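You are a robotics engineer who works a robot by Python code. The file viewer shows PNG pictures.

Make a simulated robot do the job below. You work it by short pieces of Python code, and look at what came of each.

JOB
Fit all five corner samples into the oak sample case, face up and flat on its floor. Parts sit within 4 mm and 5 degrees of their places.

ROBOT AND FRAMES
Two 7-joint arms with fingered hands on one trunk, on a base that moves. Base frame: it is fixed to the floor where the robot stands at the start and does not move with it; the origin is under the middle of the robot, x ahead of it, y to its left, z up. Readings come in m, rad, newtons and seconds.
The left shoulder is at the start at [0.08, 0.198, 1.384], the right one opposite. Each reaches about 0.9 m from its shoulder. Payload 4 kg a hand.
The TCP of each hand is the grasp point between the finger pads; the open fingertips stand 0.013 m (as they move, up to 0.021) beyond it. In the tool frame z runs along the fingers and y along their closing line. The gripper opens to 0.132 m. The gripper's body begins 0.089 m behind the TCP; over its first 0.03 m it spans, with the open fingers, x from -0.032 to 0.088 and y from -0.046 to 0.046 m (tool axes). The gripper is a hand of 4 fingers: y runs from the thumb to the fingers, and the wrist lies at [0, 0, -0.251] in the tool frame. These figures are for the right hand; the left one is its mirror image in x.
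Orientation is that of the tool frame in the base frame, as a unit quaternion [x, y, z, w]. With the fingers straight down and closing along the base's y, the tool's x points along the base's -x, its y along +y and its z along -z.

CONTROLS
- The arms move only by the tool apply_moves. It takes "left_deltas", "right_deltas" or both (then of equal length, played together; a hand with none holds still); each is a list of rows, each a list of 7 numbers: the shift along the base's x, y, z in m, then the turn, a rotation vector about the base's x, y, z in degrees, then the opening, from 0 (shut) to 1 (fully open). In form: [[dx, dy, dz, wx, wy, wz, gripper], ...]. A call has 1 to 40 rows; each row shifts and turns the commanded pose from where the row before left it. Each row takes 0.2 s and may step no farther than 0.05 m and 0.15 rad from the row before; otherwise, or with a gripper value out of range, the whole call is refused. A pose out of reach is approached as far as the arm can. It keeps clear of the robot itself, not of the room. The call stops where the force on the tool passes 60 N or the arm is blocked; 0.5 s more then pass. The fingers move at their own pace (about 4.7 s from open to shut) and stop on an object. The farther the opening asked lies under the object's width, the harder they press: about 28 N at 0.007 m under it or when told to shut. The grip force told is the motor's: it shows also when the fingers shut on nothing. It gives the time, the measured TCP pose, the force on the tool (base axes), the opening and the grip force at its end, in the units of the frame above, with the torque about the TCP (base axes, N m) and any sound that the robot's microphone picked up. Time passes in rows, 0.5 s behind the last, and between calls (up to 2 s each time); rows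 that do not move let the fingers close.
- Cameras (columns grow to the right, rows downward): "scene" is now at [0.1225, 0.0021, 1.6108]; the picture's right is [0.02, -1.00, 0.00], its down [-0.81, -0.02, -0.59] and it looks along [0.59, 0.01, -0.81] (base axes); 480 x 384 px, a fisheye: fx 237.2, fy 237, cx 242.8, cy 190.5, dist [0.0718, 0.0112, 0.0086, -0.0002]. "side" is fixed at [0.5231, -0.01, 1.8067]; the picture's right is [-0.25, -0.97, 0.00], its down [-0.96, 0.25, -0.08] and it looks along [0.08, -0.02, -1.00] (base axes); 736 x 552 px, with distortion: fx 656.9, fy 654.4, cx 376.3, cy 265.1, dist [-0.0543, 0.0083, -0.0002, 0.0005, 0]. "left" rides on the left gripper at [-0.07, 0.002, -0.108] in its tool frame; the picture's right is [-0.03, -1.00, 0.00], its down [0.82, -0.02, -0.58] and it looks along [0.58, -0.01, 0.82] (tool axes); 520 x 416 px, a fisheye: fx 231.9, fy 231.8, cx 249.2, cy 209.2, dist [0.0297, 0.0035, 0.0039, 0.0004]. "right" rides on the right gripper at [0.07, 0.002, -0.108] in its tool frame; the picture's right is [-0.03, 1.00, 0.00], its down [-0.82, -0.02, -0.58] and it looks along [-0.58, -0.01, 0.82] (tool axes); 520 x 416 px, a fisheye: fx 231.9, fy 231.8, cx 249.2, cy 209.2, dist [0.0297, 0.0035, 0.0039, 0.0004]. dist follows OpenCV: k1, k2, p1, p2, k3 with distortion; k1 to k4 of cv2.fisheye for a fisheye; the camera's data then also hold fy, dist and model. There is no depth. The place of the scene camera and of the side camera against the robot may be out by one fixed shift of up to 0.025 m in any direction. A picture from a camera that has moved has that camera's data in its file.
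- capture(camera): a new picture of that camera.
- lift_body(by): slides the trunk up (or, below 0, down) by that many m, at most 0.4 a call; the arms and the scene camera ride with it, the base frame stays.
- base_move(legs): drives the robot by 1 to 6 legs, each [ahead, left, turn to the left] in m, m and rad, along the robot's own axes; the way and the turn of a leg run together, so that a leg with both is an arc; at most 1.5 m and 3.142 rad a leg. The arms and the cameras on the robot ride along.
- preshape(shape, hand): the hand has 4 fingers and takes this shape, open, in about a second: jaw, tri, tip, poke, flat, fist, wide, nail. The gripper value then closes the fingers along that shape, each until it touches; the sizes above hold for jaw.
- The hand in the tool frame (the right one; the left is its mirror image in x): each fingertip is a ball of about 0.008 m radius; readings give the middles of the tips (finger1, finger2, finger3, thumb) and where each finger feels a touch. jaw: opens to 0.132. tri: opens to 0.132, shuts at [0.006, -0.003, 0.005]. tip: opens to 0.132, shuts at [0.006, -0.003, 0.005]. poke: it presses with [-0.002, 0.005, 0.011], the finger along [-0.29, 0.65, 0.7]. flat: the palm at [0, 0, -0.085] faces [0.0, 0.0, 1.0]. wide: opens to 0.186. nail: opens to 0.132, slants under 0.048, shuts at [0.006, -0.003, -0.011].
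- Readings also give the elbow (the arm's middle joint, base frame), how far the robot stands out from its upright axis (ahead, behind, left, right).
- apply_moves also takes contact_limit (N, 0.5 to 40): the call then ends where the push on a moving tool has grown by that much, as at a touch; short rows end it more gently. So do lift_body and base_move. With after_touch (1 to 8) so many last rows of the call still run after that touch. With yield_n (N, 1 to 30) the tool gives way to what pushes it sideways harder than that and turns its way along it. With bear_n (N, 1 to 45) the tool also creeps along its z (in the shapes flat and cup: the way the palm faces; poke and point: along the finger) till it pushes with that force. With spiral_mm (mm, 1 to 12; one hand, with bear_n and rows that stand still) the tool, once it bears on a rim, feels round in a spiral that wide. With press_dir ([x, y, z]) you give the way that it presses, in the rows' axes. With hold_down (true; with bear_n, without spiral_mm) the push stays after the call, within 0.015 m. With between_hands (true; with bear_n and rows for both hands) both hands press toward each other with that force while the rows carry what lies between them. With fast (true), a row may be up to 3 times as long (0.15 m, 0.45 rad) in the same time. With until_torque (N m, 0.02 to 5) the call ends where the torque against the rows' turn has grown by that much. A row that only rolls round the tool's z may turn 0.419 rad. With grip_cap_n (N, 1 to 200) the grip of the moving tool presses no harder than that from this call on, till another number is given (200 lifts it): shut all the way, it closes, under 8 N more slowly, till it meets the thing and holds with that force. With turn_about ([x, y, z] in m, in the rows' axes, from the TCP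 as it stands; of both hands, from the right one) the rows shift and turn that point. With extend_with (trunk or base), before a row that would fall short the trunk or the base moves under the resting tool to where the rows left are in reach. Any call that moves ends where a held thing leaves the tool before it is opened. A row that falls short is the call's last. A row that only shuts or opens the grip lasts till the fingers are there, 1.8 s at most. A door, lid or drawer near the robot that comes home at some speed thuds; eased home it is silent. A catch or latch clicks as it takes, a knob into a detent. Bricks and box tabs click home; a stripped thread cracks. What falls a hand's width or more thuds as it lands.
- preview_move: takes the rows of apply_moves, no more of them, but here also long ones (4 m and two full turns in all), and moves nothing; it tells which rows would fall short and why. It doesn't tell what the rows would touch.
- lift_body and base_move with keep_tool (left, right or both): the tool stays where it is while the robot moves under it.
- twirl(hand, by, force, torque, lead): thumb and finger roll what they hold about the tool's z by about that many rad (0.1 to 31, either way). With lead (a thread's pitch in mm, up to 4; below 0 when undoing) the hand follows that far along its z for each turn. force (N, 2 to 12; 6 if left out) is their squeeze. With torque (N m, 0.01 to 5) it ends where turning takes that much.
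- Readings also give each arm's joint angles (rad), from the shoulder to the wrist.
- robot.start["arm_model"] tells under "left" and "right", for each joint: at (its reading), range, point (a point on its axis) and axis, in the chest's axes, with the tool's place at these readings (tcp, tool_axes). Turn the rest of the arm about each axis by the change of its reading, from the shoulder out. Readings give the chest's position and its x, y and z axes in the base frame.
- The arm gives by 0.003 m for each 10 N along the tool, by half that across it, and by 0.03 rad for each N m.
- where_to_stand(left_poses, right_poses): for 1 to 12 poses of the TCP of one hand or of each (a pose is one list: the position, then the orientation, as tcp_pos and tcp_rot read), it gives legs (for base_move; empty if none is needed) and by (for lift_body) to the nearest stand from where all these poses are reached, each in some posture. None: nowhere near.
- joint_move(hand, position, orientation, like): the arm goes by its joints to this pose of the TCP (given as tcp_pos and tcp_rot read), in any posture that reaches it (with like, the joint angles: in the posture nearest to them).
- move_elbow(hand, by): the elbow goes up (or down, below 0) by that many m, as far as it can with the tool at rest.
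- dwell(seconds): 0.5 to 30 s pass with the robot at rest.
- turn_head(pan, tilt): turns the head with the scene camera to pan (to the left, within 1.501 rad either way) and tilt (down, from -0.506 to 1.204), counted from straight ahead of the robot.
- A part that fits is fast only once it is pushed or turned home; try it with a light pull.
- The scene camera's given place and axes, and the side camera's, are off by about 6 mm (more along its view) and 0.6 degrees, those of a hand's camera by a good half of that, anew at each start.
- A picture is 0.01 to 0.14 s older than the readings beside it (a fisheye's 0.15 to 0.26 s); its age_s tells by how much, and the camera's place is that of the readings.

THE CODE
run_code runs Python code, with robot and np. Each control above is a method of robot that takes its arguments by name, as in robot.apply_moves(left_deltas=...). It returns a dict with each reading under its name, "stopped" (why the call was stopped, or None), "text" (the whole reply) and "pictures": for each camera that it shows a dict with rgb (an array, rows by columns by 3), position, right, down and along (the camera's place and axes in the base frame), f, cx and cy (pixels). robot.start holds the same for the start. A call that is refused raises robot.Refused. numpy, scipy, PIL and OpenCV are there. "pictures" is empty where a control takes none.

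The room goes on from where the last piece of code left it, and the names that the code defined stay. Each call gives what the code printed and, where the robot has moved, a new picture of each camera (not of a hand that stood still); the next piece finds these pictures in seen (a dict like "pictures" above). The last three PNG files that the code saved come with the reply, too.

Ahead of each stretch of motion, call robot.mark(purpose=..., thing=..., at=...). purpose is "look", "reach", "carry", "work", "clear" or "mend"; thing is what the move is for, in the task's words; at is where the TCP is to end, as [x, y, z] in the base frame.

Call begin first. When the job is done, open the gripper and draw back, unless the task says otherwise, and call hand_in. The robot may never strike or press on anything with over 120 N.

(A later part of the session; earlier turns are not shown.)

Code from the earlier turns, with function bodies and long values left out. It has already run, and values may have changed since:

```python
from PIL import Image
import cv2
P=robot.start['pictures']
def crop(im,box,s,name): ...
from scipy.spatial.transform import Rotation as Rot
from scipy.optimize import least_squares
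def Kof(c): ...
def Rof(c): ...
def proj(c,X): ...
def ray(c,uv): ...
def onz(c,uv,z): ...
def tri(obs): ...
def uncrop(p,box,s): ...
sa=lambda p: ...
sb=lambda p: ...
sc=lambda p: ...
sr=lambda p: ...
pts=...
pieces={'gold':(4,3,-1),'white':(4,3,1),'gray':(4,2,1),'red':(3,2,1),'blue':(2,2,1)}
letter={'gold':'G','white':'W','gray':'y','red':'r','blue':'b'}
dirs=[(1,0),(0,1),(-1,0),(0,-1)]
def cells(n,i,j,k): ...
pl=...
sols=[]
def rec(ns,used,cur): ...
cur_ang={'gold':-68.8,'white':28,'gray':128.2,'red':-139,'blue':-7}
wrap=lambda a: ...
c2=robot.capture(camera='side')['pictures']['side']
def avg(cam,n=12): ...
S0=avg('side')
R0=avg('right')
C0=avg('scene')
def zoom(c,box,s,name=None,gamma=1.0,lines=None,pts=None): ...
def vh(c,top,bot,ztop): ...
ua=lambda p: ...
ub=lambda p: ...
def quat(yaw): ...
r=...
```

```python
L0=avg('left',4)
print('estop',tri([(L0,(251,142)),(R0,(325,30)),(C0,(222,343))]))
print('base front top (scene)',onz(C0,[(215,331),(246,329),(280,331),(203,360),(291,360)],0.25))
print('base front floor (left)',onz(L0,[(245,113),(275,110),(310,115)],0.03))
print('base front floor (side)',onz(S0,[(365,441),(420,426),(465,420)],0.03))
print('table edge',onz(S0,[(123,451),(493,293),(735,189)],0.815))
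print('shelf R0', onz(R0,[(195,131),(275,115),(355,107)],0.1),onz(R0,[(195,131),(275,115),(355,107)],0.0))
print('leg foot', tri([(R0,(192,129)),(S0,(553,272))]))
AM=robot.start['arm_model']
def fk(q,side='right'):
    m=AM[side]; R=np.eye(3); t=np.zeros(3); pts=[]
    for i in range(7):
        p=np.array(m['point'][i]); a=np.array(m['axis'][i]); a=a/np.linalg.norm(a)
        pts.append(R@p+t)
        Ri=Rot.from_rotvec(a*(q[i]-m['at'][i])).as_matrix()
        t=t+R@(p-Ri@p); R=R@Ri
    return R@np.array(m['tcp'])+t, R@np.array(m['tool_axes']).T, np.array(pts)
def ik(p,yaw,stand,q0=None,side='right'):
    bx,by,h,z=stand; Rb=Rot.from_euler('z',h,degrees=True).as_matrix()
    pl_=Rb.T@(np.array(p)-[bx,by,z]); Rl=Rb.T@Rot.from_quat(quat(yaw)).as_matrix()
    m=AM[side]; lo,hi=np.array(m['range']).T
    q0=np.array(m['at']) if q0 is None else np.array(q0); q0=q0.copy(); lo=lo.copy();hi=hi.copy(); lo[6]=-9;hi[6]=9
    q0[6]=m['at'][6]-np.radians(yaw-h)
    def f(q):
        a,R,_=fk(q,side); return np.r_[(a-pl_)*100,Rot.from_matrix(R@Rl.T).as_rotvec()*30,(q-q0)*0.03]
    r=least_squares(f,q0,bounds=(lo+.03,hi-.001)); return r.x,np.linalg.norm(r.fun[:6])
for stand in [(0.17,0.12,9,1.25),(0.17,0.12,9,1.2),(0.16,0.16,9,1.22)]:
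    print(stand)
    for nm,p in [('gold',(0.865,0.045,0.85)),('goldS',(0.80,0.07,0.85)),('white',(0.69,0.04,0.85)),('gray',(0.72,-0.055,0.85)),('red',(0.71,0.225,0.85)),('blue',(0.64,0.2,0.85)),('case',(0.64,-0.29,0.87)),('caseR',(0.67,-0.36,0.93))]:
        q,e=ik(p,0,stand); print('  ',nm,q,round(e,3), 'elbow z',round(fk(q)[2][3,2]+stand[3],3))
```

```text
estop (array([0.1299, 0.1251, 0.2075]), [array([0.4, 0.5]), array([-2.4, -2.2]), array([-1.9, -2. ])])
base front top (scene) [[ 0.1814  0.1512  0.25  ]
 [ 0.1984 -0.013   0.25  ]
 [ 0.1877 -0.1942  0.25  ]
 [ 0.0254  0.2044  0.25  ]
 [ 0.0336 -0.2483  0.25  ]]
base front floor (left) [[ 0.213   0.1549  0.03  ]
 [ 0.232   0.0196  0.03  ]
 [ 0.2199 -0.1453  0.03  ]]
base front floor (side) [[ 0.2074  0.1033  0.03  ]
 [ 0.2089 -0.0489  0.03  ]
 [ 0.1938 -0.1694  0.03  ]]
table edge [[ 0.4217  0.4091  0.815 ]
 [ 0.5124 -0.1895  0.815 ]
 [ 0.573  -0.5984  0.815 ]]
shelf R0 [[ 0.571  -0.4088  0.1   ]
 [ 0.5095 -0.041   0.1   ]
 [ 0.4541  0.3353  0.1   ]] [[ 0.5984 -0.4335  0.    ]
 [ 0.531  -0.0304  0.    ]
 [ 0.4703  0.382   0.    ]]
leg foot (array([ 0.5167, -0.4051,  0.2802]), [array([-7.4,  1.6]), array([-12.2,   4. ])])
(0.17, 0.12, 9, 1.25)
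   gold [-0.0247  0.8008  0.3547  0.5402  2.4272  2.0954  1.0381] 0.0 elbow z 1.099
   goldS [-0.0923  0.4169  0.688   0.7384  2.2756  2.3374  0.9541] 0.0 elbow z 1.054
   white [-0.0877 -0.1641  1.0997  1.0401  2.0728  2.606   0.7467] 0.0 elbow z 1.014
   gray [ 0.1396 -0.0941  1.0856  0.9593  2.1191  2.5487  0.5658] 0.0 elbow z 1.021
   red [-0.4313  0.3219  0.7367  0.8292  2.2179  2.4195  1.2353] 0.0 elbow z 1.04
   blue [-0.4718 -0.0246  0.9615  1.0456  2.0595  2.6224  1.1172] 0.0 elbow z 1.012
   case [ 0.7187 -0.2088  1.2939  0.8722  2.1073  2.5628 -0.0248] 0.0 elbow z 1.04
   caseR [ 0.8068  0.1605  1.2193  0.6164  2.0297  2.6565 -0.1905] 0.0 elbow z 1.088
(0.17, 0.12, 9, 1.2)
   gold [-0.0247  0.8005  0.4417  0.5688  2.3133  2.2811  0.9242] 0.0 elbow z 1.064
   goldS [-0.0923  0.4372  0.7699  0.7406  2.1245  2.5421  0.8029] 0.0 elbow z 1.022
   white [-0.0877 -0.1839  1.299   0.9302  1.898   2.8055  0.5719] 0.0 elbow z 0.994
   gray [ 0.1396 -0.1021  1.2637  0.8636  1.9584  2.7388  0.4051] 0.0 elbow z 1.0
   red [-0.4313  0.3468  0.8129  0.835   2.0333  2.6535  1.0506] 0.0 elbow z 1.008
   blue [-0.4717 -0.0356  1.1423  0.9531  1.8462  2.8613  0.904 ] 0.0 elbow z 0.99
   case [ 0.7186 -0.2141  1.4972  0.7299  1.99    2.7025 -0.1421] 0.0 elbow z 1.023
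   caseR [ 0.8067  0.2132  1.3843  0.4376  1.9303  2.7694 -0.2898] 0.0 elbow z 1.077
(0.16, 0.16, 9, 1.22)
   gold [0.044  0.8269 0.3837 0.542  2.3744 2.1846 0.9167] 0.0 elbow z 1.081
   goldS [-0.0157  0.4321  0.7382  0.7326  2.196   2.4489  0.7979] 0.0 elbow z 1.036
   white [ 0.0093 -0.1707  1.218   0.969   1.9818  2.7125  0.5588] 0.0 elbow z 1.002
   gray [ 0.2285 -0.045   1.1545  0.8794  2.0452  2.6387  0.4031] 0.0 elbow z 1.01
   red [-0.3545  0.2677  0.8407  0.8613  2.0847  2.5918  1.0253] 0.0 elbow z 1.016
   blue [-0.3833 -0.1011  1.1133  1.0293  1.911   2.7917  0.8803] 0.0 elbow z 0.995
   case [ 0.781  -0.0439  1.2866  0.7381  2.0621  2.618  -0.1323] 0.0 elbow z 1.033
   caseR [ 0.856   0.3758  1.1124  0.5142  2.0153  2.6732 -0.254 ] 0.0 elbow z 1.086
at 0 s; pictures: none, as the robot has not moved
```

```python
robot.mark(purpose="reach",thing="red corner sample",at=[0.555,0.024,1.03])
r=robot.base_move(legs=[[0.188,0.106,0.15]])
print(r['text'])
```

```text
time_s: 2.3
left_tcp_pos: [0.5198, 0.309, 0.9861]
left_tcp_rot: [-0.072, 0.997, 0.0, -0.002]
left_contact_force: [-0.1, 1.0, -0.2]
left_moment: [-0.01, 0.02, 0.01]
left_gripper_width: 0.1317
left_grasp_force: 0.0
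left_shape: jaw
left_fingertips: [[-0.0179, 0.0734, 0.0045], [0.0177, 0.0746, 0.0057], [0.0184, -0.0735, 0.0055], [-0.0181, -0.0745, 0.0053]]
left_joint angles: [-0.206, -0.833, 1.391, 1.431, 2.046, 2.637, -2.461]
left_elbow: [0.2249, 0.3257, 1.1481]
right_tcp_pos: [0.5576, 0.0199, 1.0325]
right_tcp_rot: [-0.072, 0.997, -0.002, -0.002]
right_contact_force: [0.1, -0.6, -0.4]
right_moment: [-0.02, 0.01, 0.01]
right_gripper_width: 0.1319
right_grasp_force: 0.0
right_shape: jaw
right_fingertips: [[0.0183, 0.0744, 0.0051], [-0.018, 0.0738, 0.0052], [-0.0181, -0.0746, 0.0051], [0.0179, -0.0743, 0.0049]]
right_joint angles: [-0.164, -0.935, 1.585, 1.412, 1.847, 2.861, 0.44]
right_elbow: [0.2813, -0.0687, 1.1726]
trunk travel left (down, up): [-0.794, 0.046]
robot x, y, heading: [0.1809, 0.1226, 0.144]
stands out: [0.46, 0.275, 0.287, 0.279]
chest position: [0.1822, 0.1187, 1.3833]
chest axes: [[0.9896, 0.1437, -0.0022], [-0.1437, 0.9896, -0.0009], [0.0021, 0.0012, 1.0]]
head pan, tilt: [0.024, 0.944]
at 2 s; pictures: scene, right, left, side
```

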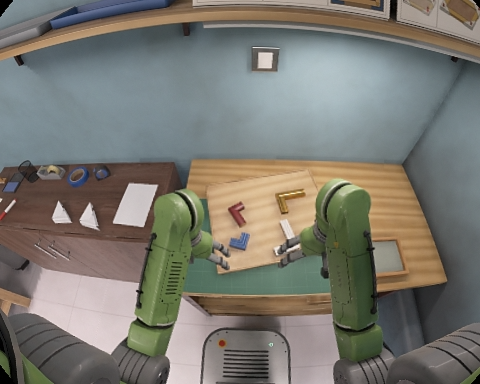

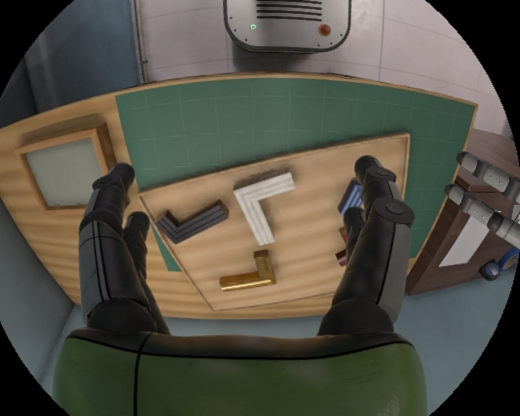

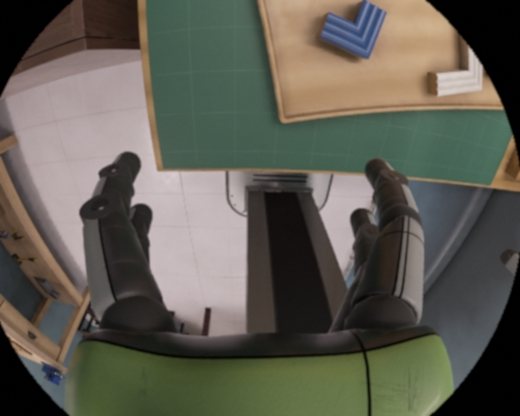

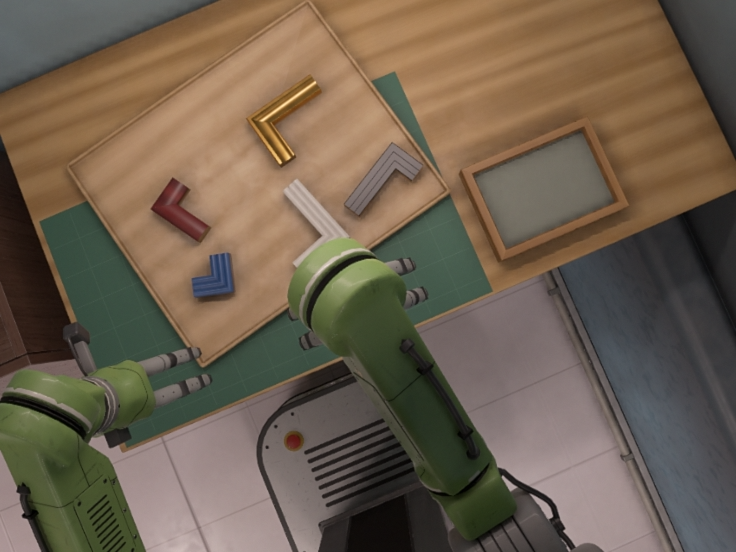

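```python
st1=r
S1=avg('side',6); R1=avg('right'); L1=avg('left'); C1=avg('scene',6)
zoom(R1,(130,150,380,310),6,'a.png',0.7)
zoom(R1,(5,105,145,225),9,'b.png',0.7)
zoom(L1,(300,0,500,130),7,'c.png',0.8)
```

```text
at 2 s; pictures: a.png, b.png, c.png
```

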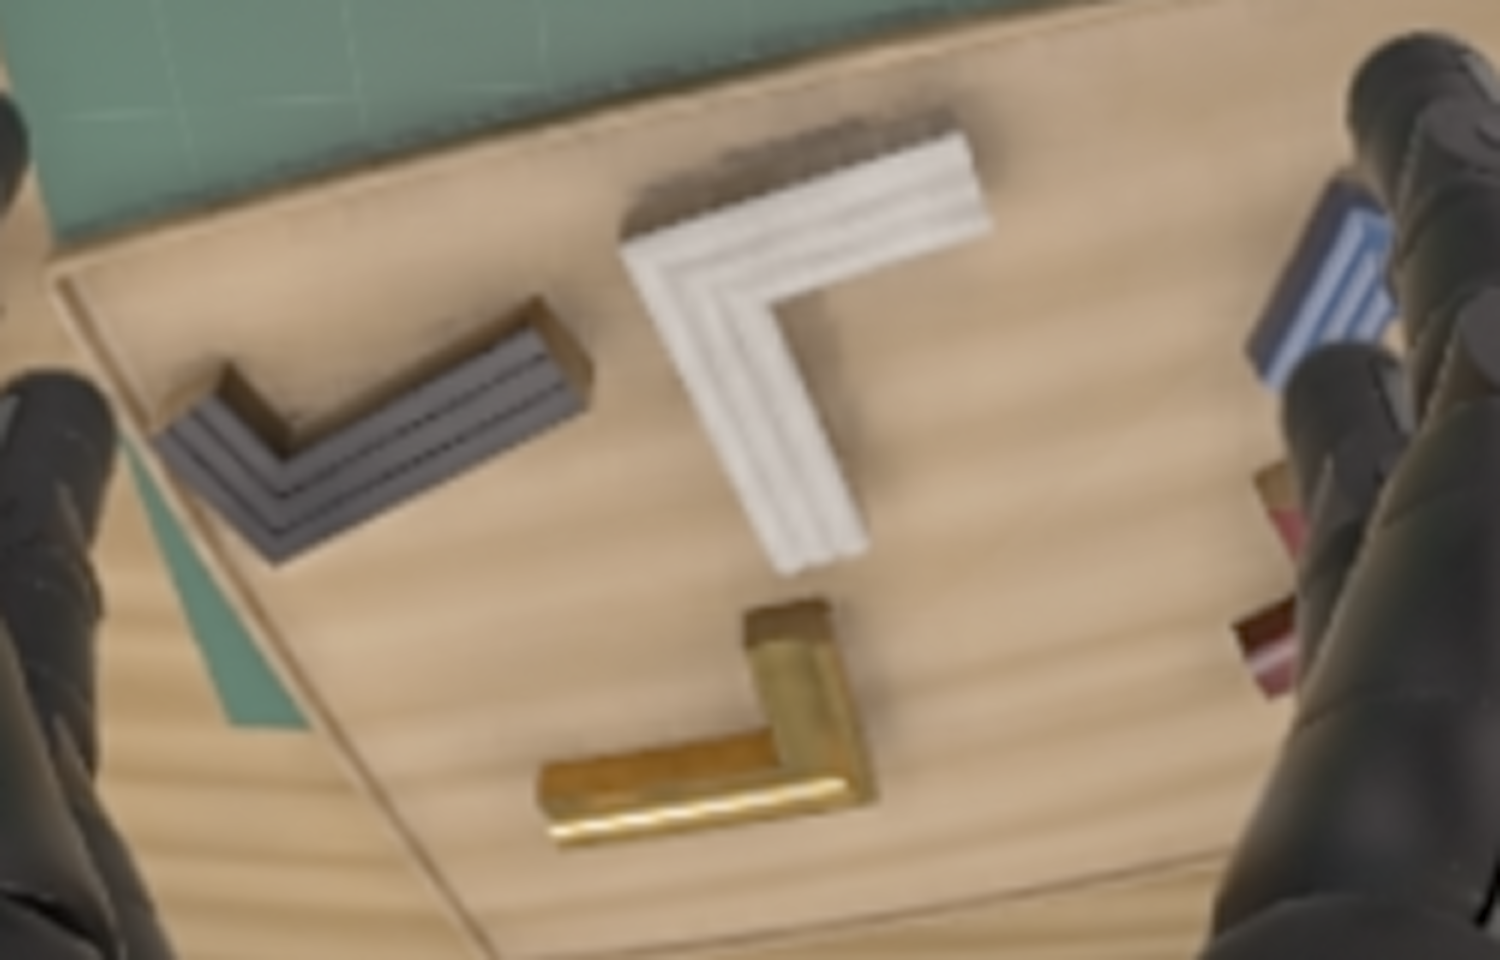

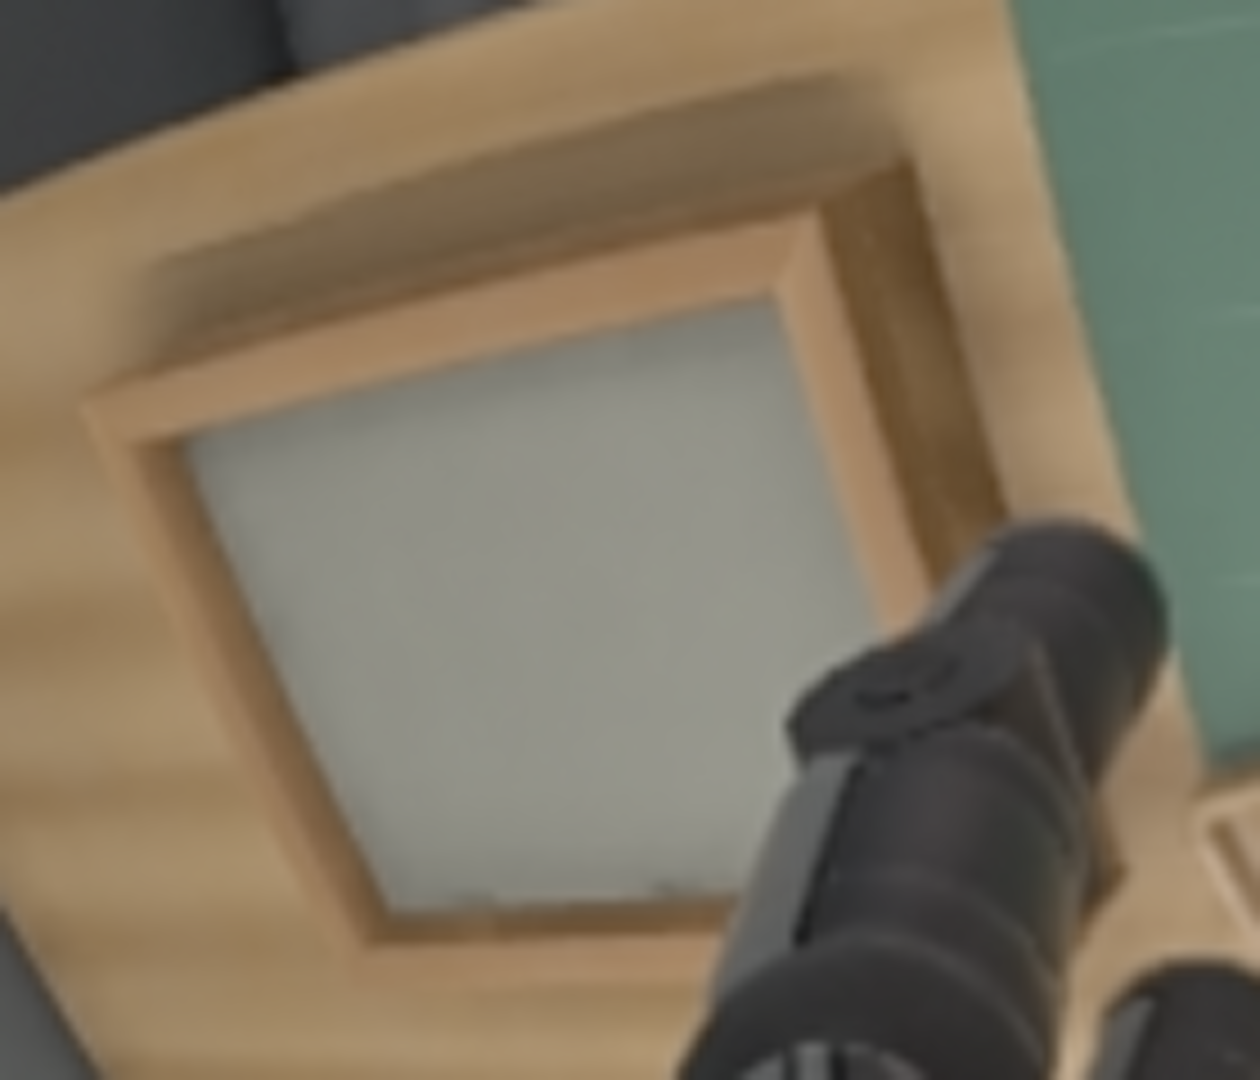

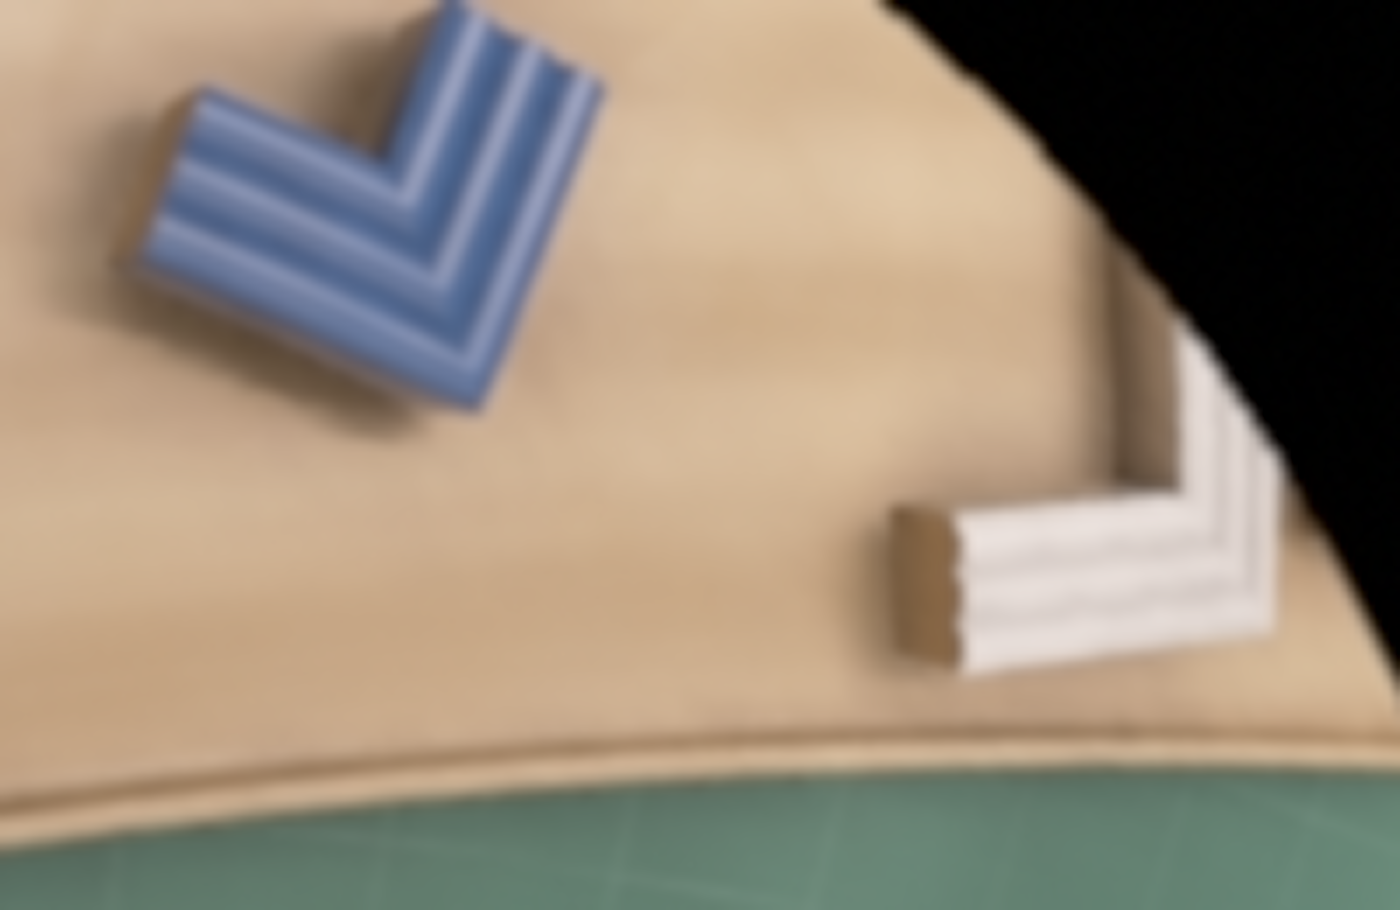

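```python
def adj(c,d):
    c=dict(c); R=Rof(c); c['position']=np.array(c['position'])+R.T@d[:3]
    R2=Rot.from_rotvec(d[3:]).as_matrix().T@R; c['right'],c['down'],c['along']=R2; return c
r1a=lambda p:uncrop(p,(130,150),6); r1b=lambda p:uncrop(p,(5,105),9); l1=lambda p:uncrop(p,(300,0),7)
views={'S':(S0,'side'),'R0':(R0,'right'),'R1':(R1,'right'),'L1':(L1,'left')}
O={'caseONL':{'S':sb((308,800)),'R0':ua((902,222)),'R1':r1b((817,205))},
'caseINL':{'S':sb((331,745)),'R0':ua((852,285)),'R1':r1b((777,295))},
'caseINR':{'S':sb((892,508)),'R1':r1b((130,445))},
'caseONR':{'S':sb((945,527)),'R1':r1b((80,400))},
'caseIFR':{'S':sb((722,133)),'R0':ua((248,712)),'R1':r1b((365,947))},
'caseIFL':{'S':sb((163,370)),'R0':ua((995,670))},
'gray0':{'S':sa((1050,368)),'R0':ub((332,620)),'R1':r1a((277,567))},
'gray1':{'S':sa((859,618)),'R0':ub((795,405)),'R1':r1a((588,407))},
'gray5':{'S':sa((1173,462)),'R0':ub((185,522)),'R1':r1a((152,437))},
'white0':{'S':sa((879,747)),'R0':ub((868,240)),'R1':r1a((621,247)),'L1':l1((1275,630))},
'white1':{'S':sa((668,514)),'R1':r1a((782,577))},
'white3':{'S':sa((770,742)),'R1':r1a((773,305)),'L1':l1((1180,492))},
'white4':{'S':sa((651,853)),'R1':r1a((994,228)),'L1':l1((953,513))},
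'white5':{'S':sa((703,910)),'R1':r1a((960,131)),'L1':l1((960,675))},
'blue0':{'S':sa((415,968)),'L1':l1((480,413))},
'blue3':{'S':sa((327,902)),'L1':l1((383,158))},
'blue4':{'S':sa((248,912)),'L1':l1((200,85))},
'matF':{'S':sa((1059,86)),'R0':ub((152,758)),'R1':r1a((229,725))},
'tray':{'S':sb((50,455)),'R1':r1a((45,272))},
}
names=list(O); X0=np.array([tri([(views[v][0],uv) for v,uv in O[n].items()])[0] for n in names])
sig={'side':np.r_[[.015]*3,[.01]*3],'right':np.r_[[.003]*3,[.006]*3],'left':np.r_[[.003]*3,[.006]*3]}
def res(x):
    D={'side':x[:6],'right':x[6:12],'left':x[12:18]}; X=x[18:].reshape(-1,3)
    V={k:adj(c,D[t]) for k,(c,t) in views.items()}
    o=[(proj(V[v],X[i])[0]-uv)/0.4 for i,n in enumerate(names) for v,uv in O[n].items()]
    z=dict(zip(names,X[:,2]))
    lv=[(z[a]-z['caseONL'])/.0005 for a in names if a.startswith('case')]+[(z[a]-z['white0'])/.001 for a in names if a[:4] in('gray','whit','blue')]
    return np.r_[np.concatenate(o),lv,np.concatenate([D[k]/sig[k] for k in D])]
s=least_squares(res,np.r_[np.zeros(18),X0.ravel()],loss='soft_l1')
print(s.x[:18].reshape(3,6),np.sqrt(np.mean(s.fun**2)))
cov=np.linalg.inv(s.jac.T@s.jac); sd=np.sqrt(np.diag(cov))
for i,n in enumerate(names): print(n,s.x[18+3*i:21+3*i],sd[18+3*i:21+3*i])
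Dside=s.x[:6]; Dright=s.x[6:12]; Dleft=s.x[12:18]
zt=s.x[18+3*names.index('white0')+2]
for k,v in pts.items():
    X=onz(adj(S0,Dside),[sa(p) for p in v],zt)
    print(k,X[0],np.linalg.norm(np.roll(X,-1,0)-X,axis=1), np.degrees(np.arctan2(*(X[1]-X[0])[[1,0]])))
zoom(S0,(140,165,250,310),8,'a.png',0.8)
zoom(S0,(235,65,435,285),5,'b.png',0.8)
```

```text
[[-0.0132 -0.0123 -0.0116  0.0034 -0.0003 -0.001 ]
 [-0.0009 -0.0008 -0.0003  0.0002  0.0018  0.0046]
 [-0.0009 -0.0003  0.0001  0.0004 -0.0021 -0.0034]] 0.5933477926967665
caseONL [ 0.5745 -0.2019  0.846 ] [0.0029 0.003  0.0027]
caseINL [ 0.5897 -0.2129  0.846 ] [0.0029 0.0031 0.0027]
caseINR [ 0.6169 -0.3972  0.8461] [0.0033 0.0037 0.0027]
caseONR [ 0.6072 -0.4112  0.846 ] [0.0033 0.0038 0.0027]
caseIFR [ 0.7413 -0.3792  0.8459] [0.0034 0.0038 0.0027]
caseIFL [ 0.7124 -0.1946  0.8461] [0.003  0.0033 0.0027]
gray0 [ 0.7917 -0.0901  0.8395] [0.003  0.0032 0.003 ]
gray1 [0.7167 0.0032 0.8401] [0.0028 0.0029 0.003 ]
gray5 [ 0.7449 -0.1249  0.8398] [0.003  0.0034 0.003 ]
white0 [0.6664 0.0081 0.8396] [0.0026 0.0028 0.0029]
white1 [0.7735 0.0641 0.8403] [0.0029 0.0028 0.0031]
white3 [0.6786 0.048  0.8397] [0.0026 0.0027 0.003 ]
white4 [0.6498 0.1011 0.8393] [0.0025 0.0026 0.0029]
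white5 [0.6239 0.0871 0.8395] [0.0025 0.0026 0.0029]
blue0 [0.6296 0.1973 0.8395] [0.0025 0.0024 0.003 ]
blue3 [0.6626 0.2235 0.8398] [0.0026 0.0024 0.0031]
blue4 [0.6647 0.2533 0.8396] [0.0026 0.0024 0.0031]
matF [ 0.9095 -0.1262  0.8109] [0.0036 0.0036 0.0036]
tray [ 0.6993 -0.1575  0.8247] [0.003  0.0033 0.0034]
gold [0.8844 0.1161 0.8396] [0.1197 0.032  0.0907 0.0611 0.0267 0.093 ] -68.70859511817167
white [0.6668 0.0085 0.8396] [0.1201 0.0287 0.0907 0.0611 0.0291 0.09  ] 27.467022184826746
gray [ 0.7919 -0.0905  0.8396] [0.1207 0.0276 0.0912 0.0315 0.029  0.0592] 128.7255285155367
red [0.7844 0.2902 0.8396] [0.0918 0.0286 0.0603 0.0301 0.0324 0.0581] -139.1499045367115
blue [0.6295 0.1972 0.8396] [0.0601 0.0301 0.0312 0.03   0.0296 0.06  ] -7.370008833320063
at 2 s; pictures: a.png, b.png
```

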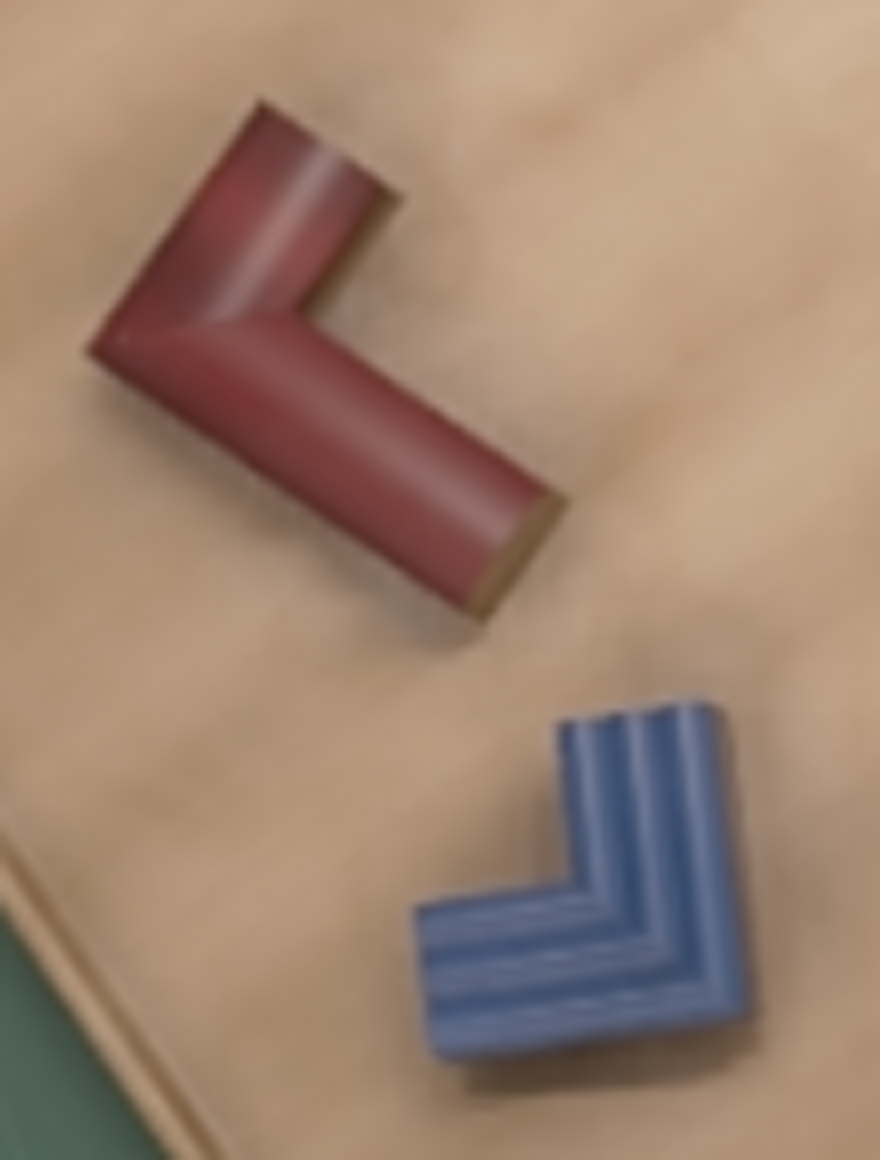

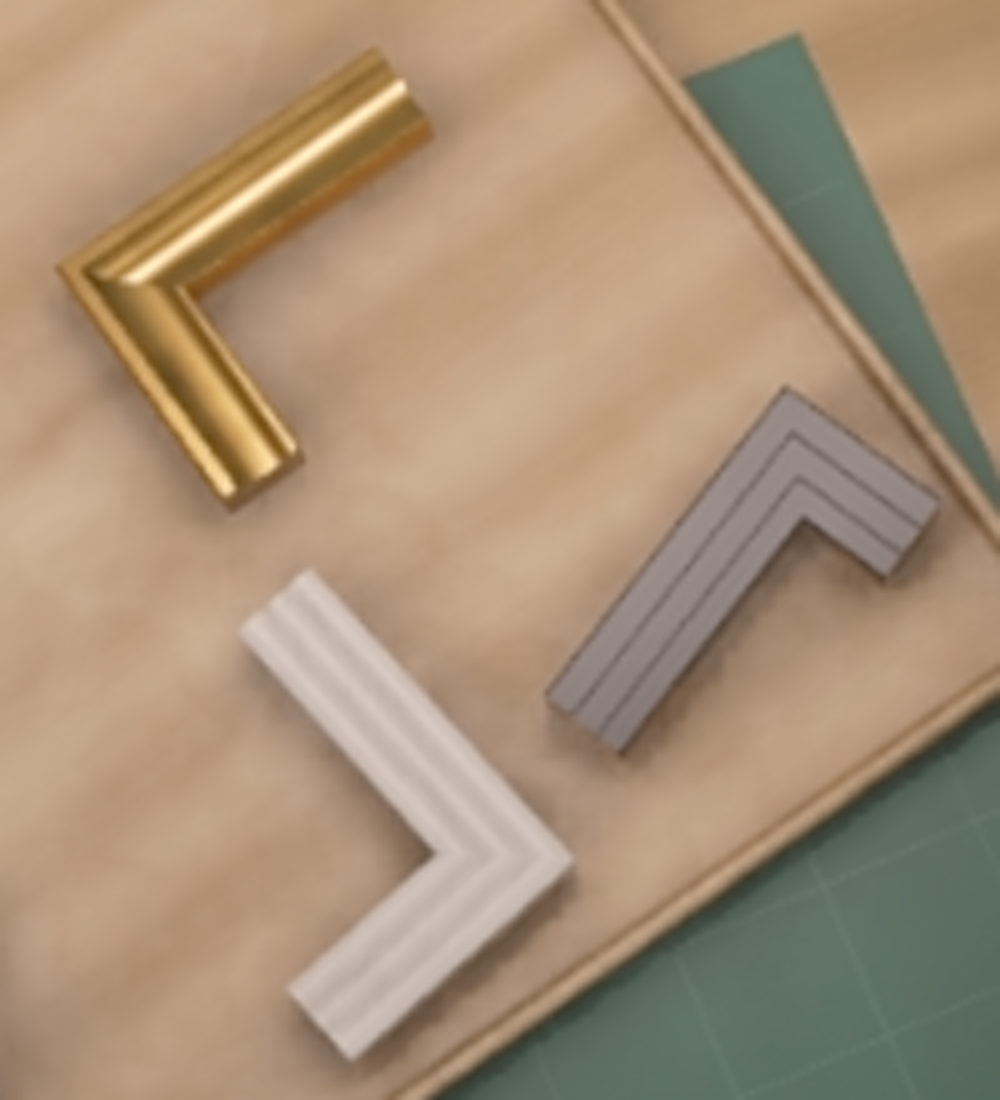

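```python
PITCH=0.0306; WID=0.0288
def u(a): a=np.radians(a); return np.array([np.cos(a),np.sin(a),0.])
def outline(n,pose,z,p=None,w=None):
    p=p or PITCH; w=w or WID
    L,S,c=pieces[n]; a=u(pose[2]); b=u(pose[2]+90*c); l=(L-1)*p+w; s_=(S-1)*p+w; o=np.array([pose[0],pose[1],z])
    return np.array([o+a*x+b*y for x,y in [(0,0),(l,0),(l,w),(w,w),(w,s_),(0,s_),(0,0)]])
pose={'gold':[0.8844,0.1161,-68.7],'white':[0.6666,0.0083,27.9],'gray':[0.7919,-0.0905,128.3],'red':[0.7844,0.2902,-139.0],'blue':[0.6297,0.1978,-7.2]}
def ppt(n,x,y,z,ps=None):
    ps=pose[n] if ps is None else ps
    return np.array([ps[0],ps[1],z])+u(ps[2])*x+u(ps[2]+90*pieces[n][2])*y
for c,s_ in [(R0,robot.start),(R1,st1)]:
    Rt=Rot.from_quat(s_['right_tcp_rot']).as_matrix(); print(Rt.T@(c['position']-s_['right_tcp_pos']), (Rof(c)@Rt).ravel())
print(R0['position'],R1['position'],L0['position'],L1['position'],R1['down'],R1['right'])
from scipy.interpolate import PchipInterpolator
def rows_for(way,vmax=0.045,wmax=8.0,nmin=2):
    """way: list of [x,y,z,yaw,grip], first = present. Smooth path, eased at both ends."""
    W=np.array(way,float); seg=np.maximum(np.maximum(np.linalg.norm(np.diff(W[:,:3],axis=0),axis=1)/vmax,np.abs(np.diff(W[:,3]))/wmax),0.3)
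    s=np.r_[0,np.cumsum(seg)]; f=PchipInterpolator(s,W)
    for n in range(max(nmin,int(np.ceil(s[-1]))),41):
        v=np.minimum(np.minimum(np.arange(n)+1,n-np.arange(n))/3,1.0); t=np.r_[0,np.cumsum(v)]/v.sum()*s[-1]
        Q=f(t); D=np.diff(Q,axis=0)
        if np.linalg.norm(D[:,:3],axis=1).max()<=vmax*1.08 and np.abs(D[:,3]).max()<=wmax*1.05: break
    return [[*map(float,d[:3]),0.,0.,float(d[3]),float(np.clip(q[4],0,1))] for d,q in zip(D,Q[1:])]
cmd=np.array([0.5576,0.0199,1.0325,8.26,1.0])
g=ppt('red',0.0615,WID/2,1.015); print(g)
tgt=np.r_[g,41.0,0.42]
RR=rows_for([cmd,tgt],nmin=10)
for q in RR: q[6]=0.42
LL=rows_for([[0.52,0.309,0.986,8.3,1],[0.42,0.47,1.06,8.3,1]],nmin=len(RR))
print(len(RR),len(LL),robot.preview_move(right_deltas=RR,left_deltas=LL)['text'])
stand=(0.181,0.12,8.26,1.264)
for nm,p,y in [('gold',ppt('gold',0.062,WID/2,0.84),111),('goldhi',ppt('gold',0.062,WID/2,0.9),111),('white',ppt('white',0.062,WID/2,0.9),28),('blue',ppt('blue',0.02,0.03,0.9),-7),('case',(0.67,-0.37,0.85),8.5),('case',(0.61,-0.27,0.9),-81),('mid',(0.66,-0.06,0.91),0)]:
    print(nm,p,ik(p,y,stand))
print('sideboard',tri([(C0,(122,211)),(C1,(160,240))]),tri([(C0,(135,147)),(C1,(174,163))]))
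```

```text
[ 0.0703  0.0006 -0.1103] [-0.0254  0.9997  0.0017 -0.8155 -0.0198 -0.5784 -0.5782 -0.016   0.8157]
[ 0.0712  0.0019 -0.1085] [-0.026   0.9997 -0.0023 -0.8151 -0.0225 -0.5789 -0.5788 -0.0131  0.8154]
[ 0.2858 -0.1507  1.1414] [0.4873 0.012  1.1413] [0.4327 0.1411 1.0949] [0.5899 0.3191 1.095 ] [0.812  0.0973 0.5755] [-0.1179  0.993  -0.0015]
[0.7474 0.239  1.015 ]
10 10 left hand would fall short: row 6, 7, 8, 9, 10 (row 6: the arm would meet the robot's body; short by 0.025 m and 0.0 rad; no clear posture reaches the last pose from here; it does with the base -0.2 m ahead and 0.0 to the left; it does with the tool turned by [0.524, 0.07, 0.0] rad about the base axes; with extend_with the robot looks for a place from which the rows are in reach)
left fingertips at the last pose, as now bent (base frame): [[0.426, 0.543, 1.056], [0.39, 0.538, 1.056], [0.412, 0.392, 1.056], [0.447, 0.397, 1.056]]
right fingertips at the last pose, as now bent (base frame): [[0.683, 0.282, 1.01], [0.71, 0.306, 1.01], [0.807, 0.194, 1.01], [0.78, 0.171, 1.01]]
gold [0.8935 0.0531 0.84  ] (array([-0.047 ,  1.0769,  0.0356,  0.4062,  2.5608,  1.8394, -0.7562]), np.float64(0.0011031346676157786))
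goldhi [0.8935 0.0531 0.9   ] (array([-0.047 ,  0.9854,  0.2346,  0.4787,  2.4245,  2.1001, -0.8925]), np.float64(0.0005476130878199609))
white [0.7147 0.05   0.9   ] (array([-0.117 , -0.0766,  1.1563,  0.9457,  1.9581,  2.7393,  0.1597]), np.float64(7.676951837254732e-05))
blue [0.6533 0.2251 0.9   ] (array([-0.5246,  0.0816,  0.9755,  0.981 ,  1.9221,  2.7797,  1.1419]), np.float64(0.00010218239956303685))
case (0.67, -0.37, 0.85) (array([ 0.8186,  0.1273,  0.957 ,  0.7675,  2.2646,  2.3523, -0.1285]), np.float64(0.00012236161646094666))
case (0.61, -0.27, 0.9) (array([ 0.7123, -0.4597,  1.5063,  0.9397,  2.0506,  2.6318,  1.3257]), np.float64(7.75721691896146e-05))
mid (0.66, -0.06, 0.91) (array([ 0.1331, -0.4811,  1.4909,  1.0257,  1.9292,  2.7712,  0.3694]), np.float64(5.095728120404343e-05))
sideboard (array([0.5846, 0.5076, 0.8171]), [array([ 2. , -1.2]), array([-2.4,  1.1])]) (array([0.9844, 0.5892, 0.7945]), [array([ 0.6, -0.4]), array([-0.7,  0.3])])
at 2 s; pictures: scene, side
```

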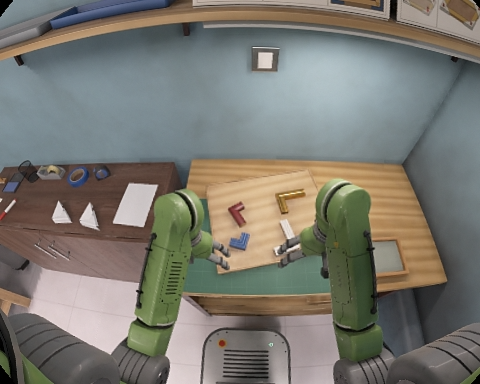

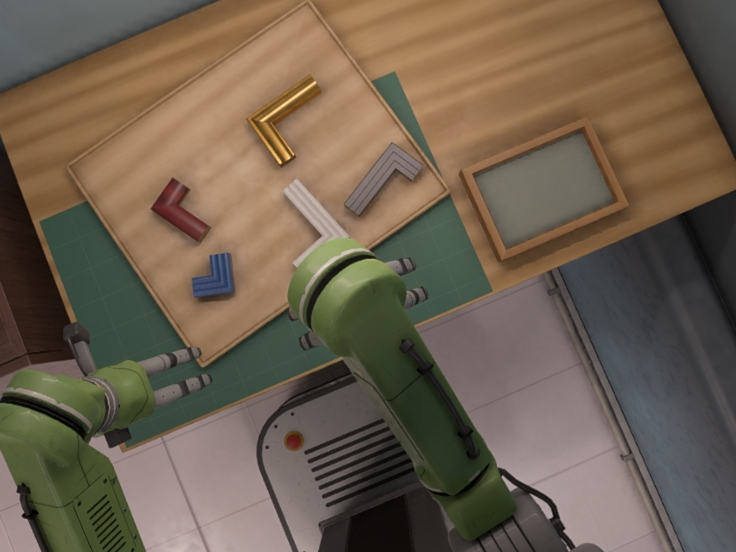

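```python
tgt=np.r_[ppt('red',0.0615,WID/2,1.02),41.0,0.42]
RR=rows_for([cmd,tgt],nmin=12)
for q in RR: q[6]=0.42
LL=rows_for([[0.52,0.309,0.986,8.3,1],[0.47,0.55,1.05,50,1]],nmin=9); LL+=[[0,0,0,0,0,0,1.0]]*(len(RR)-len(LL))
t=robot.preview_move(right_deltas=RR,left_deltas=LL)['text']; print(t)
def brief(r):
    print({k:r[k] for k in r if k in('stopped','time_s','right_tcp_pos','right_tcp_rot','right_contact_force','right_moment','right_gripper_width','right_grasp_force','right_fingertips','right_joint angles','chest position') or 'touch' in k or 'sound' in k or 'mean' in k}); print(r['text'].splitlines()[-1])
if 'short' not in t:
    robot.mark(purpose="reach",thing="red corner sample",at=[float(tgt[0]),float(tgt[1]),0.84])
    r=robot.apply_moves(right_deltas=RR,left_deltas=LL); brief(r); cmd=tgt.copy()
    st2=r; R2=avg('right',6)
    if not r['stopped']:
        r=robot.lift_body(by=-0.12); cmd[2]-=0.12; print(r['text'])
        st3=r; R3=avg('right')
```

```text
left hand would fall short: row 4, 5, 6, 7, 8, 9 (row 4: the arm would meet the robot's body; short by 0.018 m and 0.052 rad; no clear posture reaches the last pose from here; it does with the base -0.071 m ahead and 0.071 to the left; it does with the tool turned by [-0.332, -0.401, 0.0] rad about the base axes; with extend_with the robot looks for a place from which the rows are in reach)
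left fingertips at the last pose, as now bent (base frame): [[0.424, 0.609, 1.046], [0.401, 0.582, 1.046], [0.514, 0.486, 1.046], [0.537, 0.514, 1.046]]
right fingertips at the last pose, as now bent (base frame): [[0.683, 0.282, 1.015], [0.71, 0.306, 1.015], [0.807, 0.194, 1.015], [0.78, 0.17, 1.015]]
at 2 s; pictures: scene, side
```

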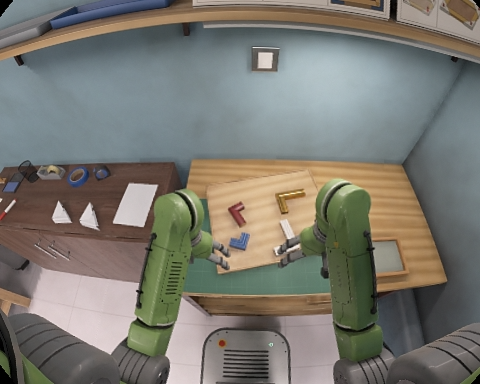

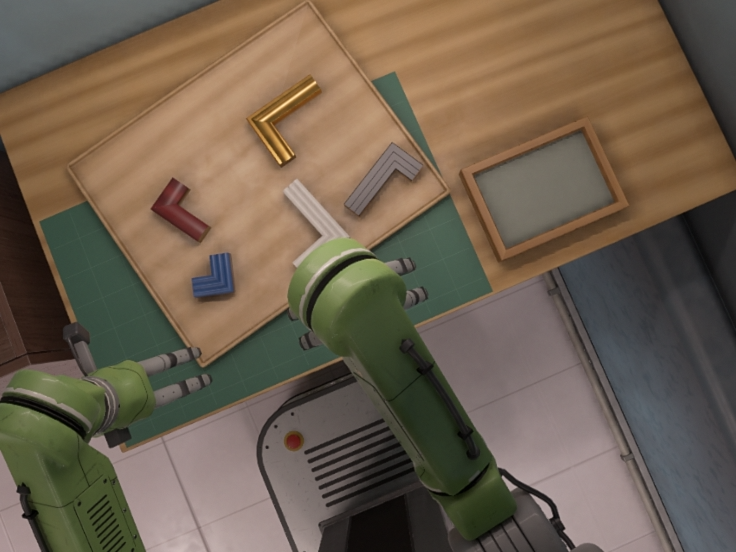

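```python
for e in [(0.55,0.52,1.04,8.3),(0.58,0.54,1.04,8.3),(0.55,0.58,1.04,8.3),(0.60,0.58,1.04,8.3),(0.53,0.60,1.04,8.3)]:
    LL=rows_for([[0.52,0.309,0.986,8.3,1],[*e,1]],nmin=9); LL+=[[0,0,0,0,0,0,1.0]]*(len(RR)-len(LL))
    print(e,robot.preview_move(right_deltas=RR,left_deltas=LL)['text'][:200])
```

```text
(0.55, 0.52, 1.04, 8.3) left hand would fall short: row 5, 6, 7, 8, 9 (row 5: the arm would meet the robot's body; short by 0.022 m and 0.0 rad; another posture of the arm reaches the last pose; with extend_with the robot lo
(0.58, 0.54, 1.04, 8.3) every row is in reach
left fingertips at the last pose, as now bent (base frame): [[0.586, 0.614, 1.036], [0.551, 0.608, 1.036], [0.572, 0.462, 1.036], [0.607, 0.467, 1.036]]
right fingertips at the l
(0.55, 0.58, 1.04, 8.3) left hand would fall short: row 4, 5, 6, 7, 8, 9 (row 4: the arm would meet the robot's body; short by 0.019 m and 0.0 rad; another posture of the arm reaches the last pose; with extend_with the robot
(0.6, 0.58, 1.04, 8.3) every row is in reach
left fingertips at the last pose, as now bent (base frame): [[0.606, 0.654, 1.036], [0.57, 0.648, 1.036], [0.591, 0.502, 1.036], [0.627, 0.507, 1.036]]
right fingertips at the la
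(0.53, 0.6, 1.04, 8.3) left hand would fall short: row 4, 5, 6, 7, 8, 9 (row 4: the arm would meet the robot's body; short by 0.031 m and 0.0 rad; another posture of the arm reaches the last pose; with extend_with the robot
at 2 s; pictures: scene, side
```

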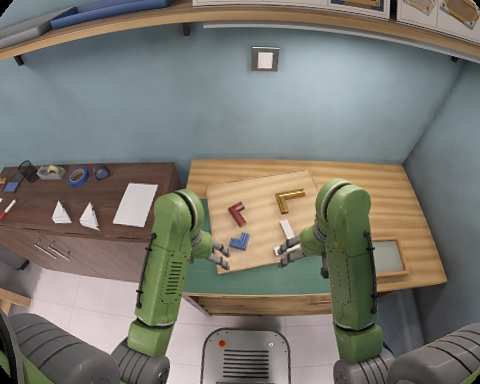

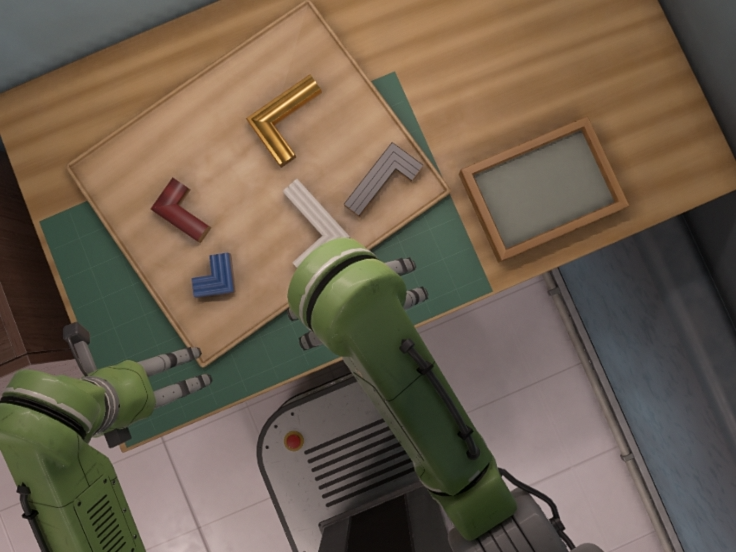

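```python
LL=rows_for([[0.52,0.309,0.986,8.3,1],[0.58,0.54,1.04,8.3,1]],nmin=9); LL+=[[0,0,0,0,0,0,1.0]]*(len(RR)-len(LL))
robot.mark(purpose="reach",thing="red corner sample",at=[float(tgt[0]),float(tgt[1]),0.84])
r=robot.apply_moves(right_deltas=RR,left_deltas=LL); brief(r); cmd=tgt.copy()
st2=r; R2=avg('right',6)
if not r['stopped'] and r['left_tcp_pos'][2]>1.03:
    r=robot.lift_body(by=-0.12); cmd[2]-=0.12; print(r['text'])
    st3=r; R3=avg('right')
```

```text
{'stopped': None, 'time_s': 6.2, 'right_tcp_pos': [0.7457, 0.2368, 1.0208], 'right_tcp_rot': [-0.349, 0.937, -0.002, -0.001], 'right_contact_force': [0.4, -0.2, -0.1], 'right_moment': [0.03, 0.01, 0.01], 'right_gripper_width': 0.0557, 'right_grasp_force': 0.0, 'right_fingertips': [[0.0178, 0.0358, 0.0067], [-0.0186, 0.0356, 0.0064], [-0.0177, -0.0361, 0.0044], [0.0176, -0.0361, 0.0054]], 'right_joint angles': [-0.443, 0.447, 0.86, 0.534, 2.276, 2.334, 0.581], 'chest position': [0.1832, 0.12, 1.3875]}
head pan, tilt: [0.024, 0.944]
time_s: 9.0
left_tcp_pos: [0.5789, 0.537, 0.9229]
left_tcp_rot: [-0.072, 0.997, -0.001, -0.001]
left_contact_force: [-0.4, -0.1, 0.6]
left_moment: [-0.01, 0.0, 0.03]
left_gripper_width: 0.1317
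left_grasp_force: 0.2
left_shape: jaw
left_fingertips: [[-0.0179, 0.0734, 0.0045], [0.0177, 0.0746, 0.0057], [0.0184, -0.0735, 0.0055], [-0.0181, -0.0745, 0.0053]]
left_joint angles: [0.405, -0.372, 1.606, 0.73, 2.101, 2.569, -3.014]
left_elbow: [0.3249, 0.3838, 1.0928]
right_tcp_pos: [0.7465, 0.2386, 0.901]
right_tcp_rot: [-0.349, 0.937, -0.002, -0.001]
right_contact_force: [0.5, 0.2, 0.1]
right_moment: [0.02, -0.01, 0.02]
right_gripper_width: 0.0557
right_grasp_force: 0.1
right_shape: jaw
right_fingertips: [[0.0178, 0.0358, 0.0067], [-0.0186, 0.0356, 0.0064], [-0.0177, -0.0361, 0.0044], [0.0176, -0.0361, 0.0054]]
right_joint angles: [-0.443, 0.454, 0.833, 0.557, 2.274, 2.337, 0.578]
right_elbow: [0.4923, 0.0683, 1.1041]
trunk travel left (down, up): [-0.674, 0.166]
robot x, y, heading: [0.1807, 0.1225, 0.144]
stands out: [0.638, 0.275, 0.441, 0.287]
chest position: [0.1825, 0.1181, 1.2709]
chest axes: [[0.9896, 0.1437, -0.0025], [-0.1437, 0.9896, -0.0011], [0.0023, 0.0014, 1.0]]
head pan, tilt: [0.024, 0.944]
at 9 s; pictures: scene, right, left, side
```

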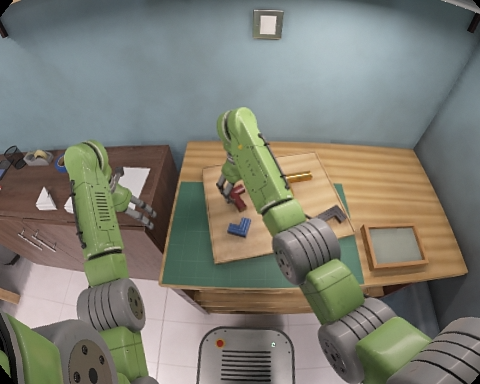

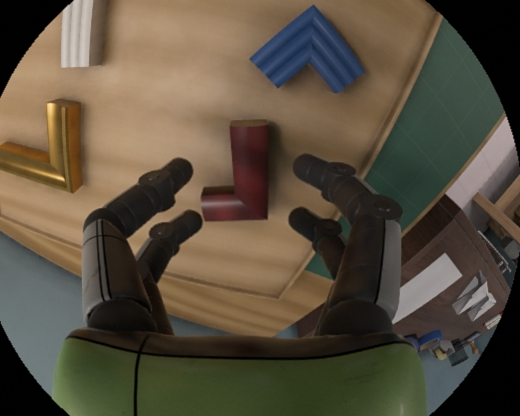

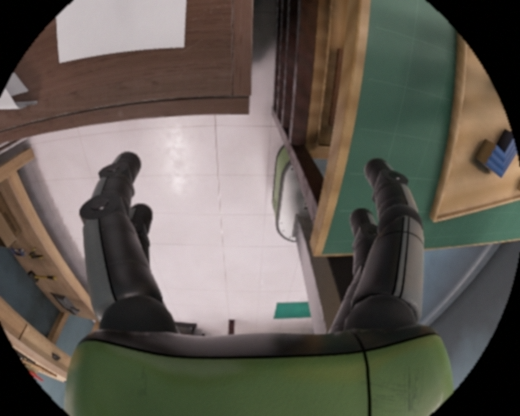

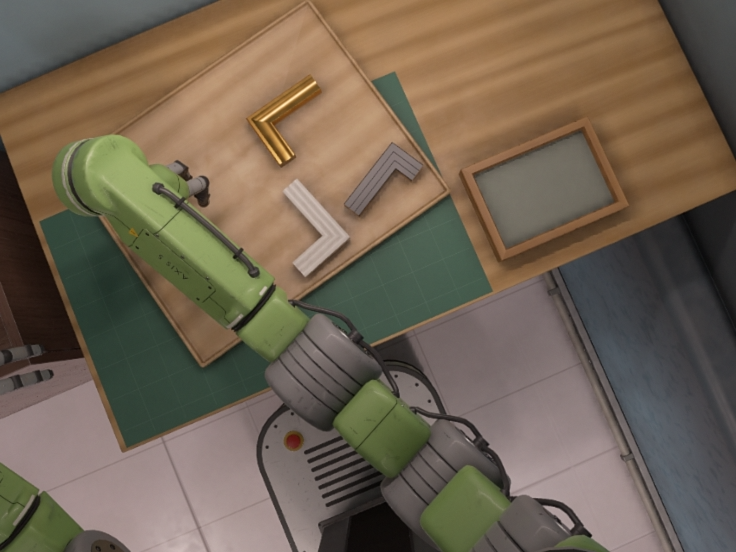

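```python
ZT=0.8396
def allines(zs=(ZT,ZT-0.016)): return [outline(n,pose[n],z) for n in pose for z in zs]
zoom(adj(R3,Dright),(150,0,380,245),5,'a.png',0.7,allines())
zoom(adj(R3,Dright),(150,0,380,245),5,'b.png',0.6)
zoom(adj(R2,Dright),(60,80,360,300),4,'c.png',0.7,allines())
print(R2['position'],R3['position'])
```

```text
[0.69   0.192  1.1298] [0.6907 0.1927 1.0105]
at 9 s; pictures: a.png, b.png, c.png
```

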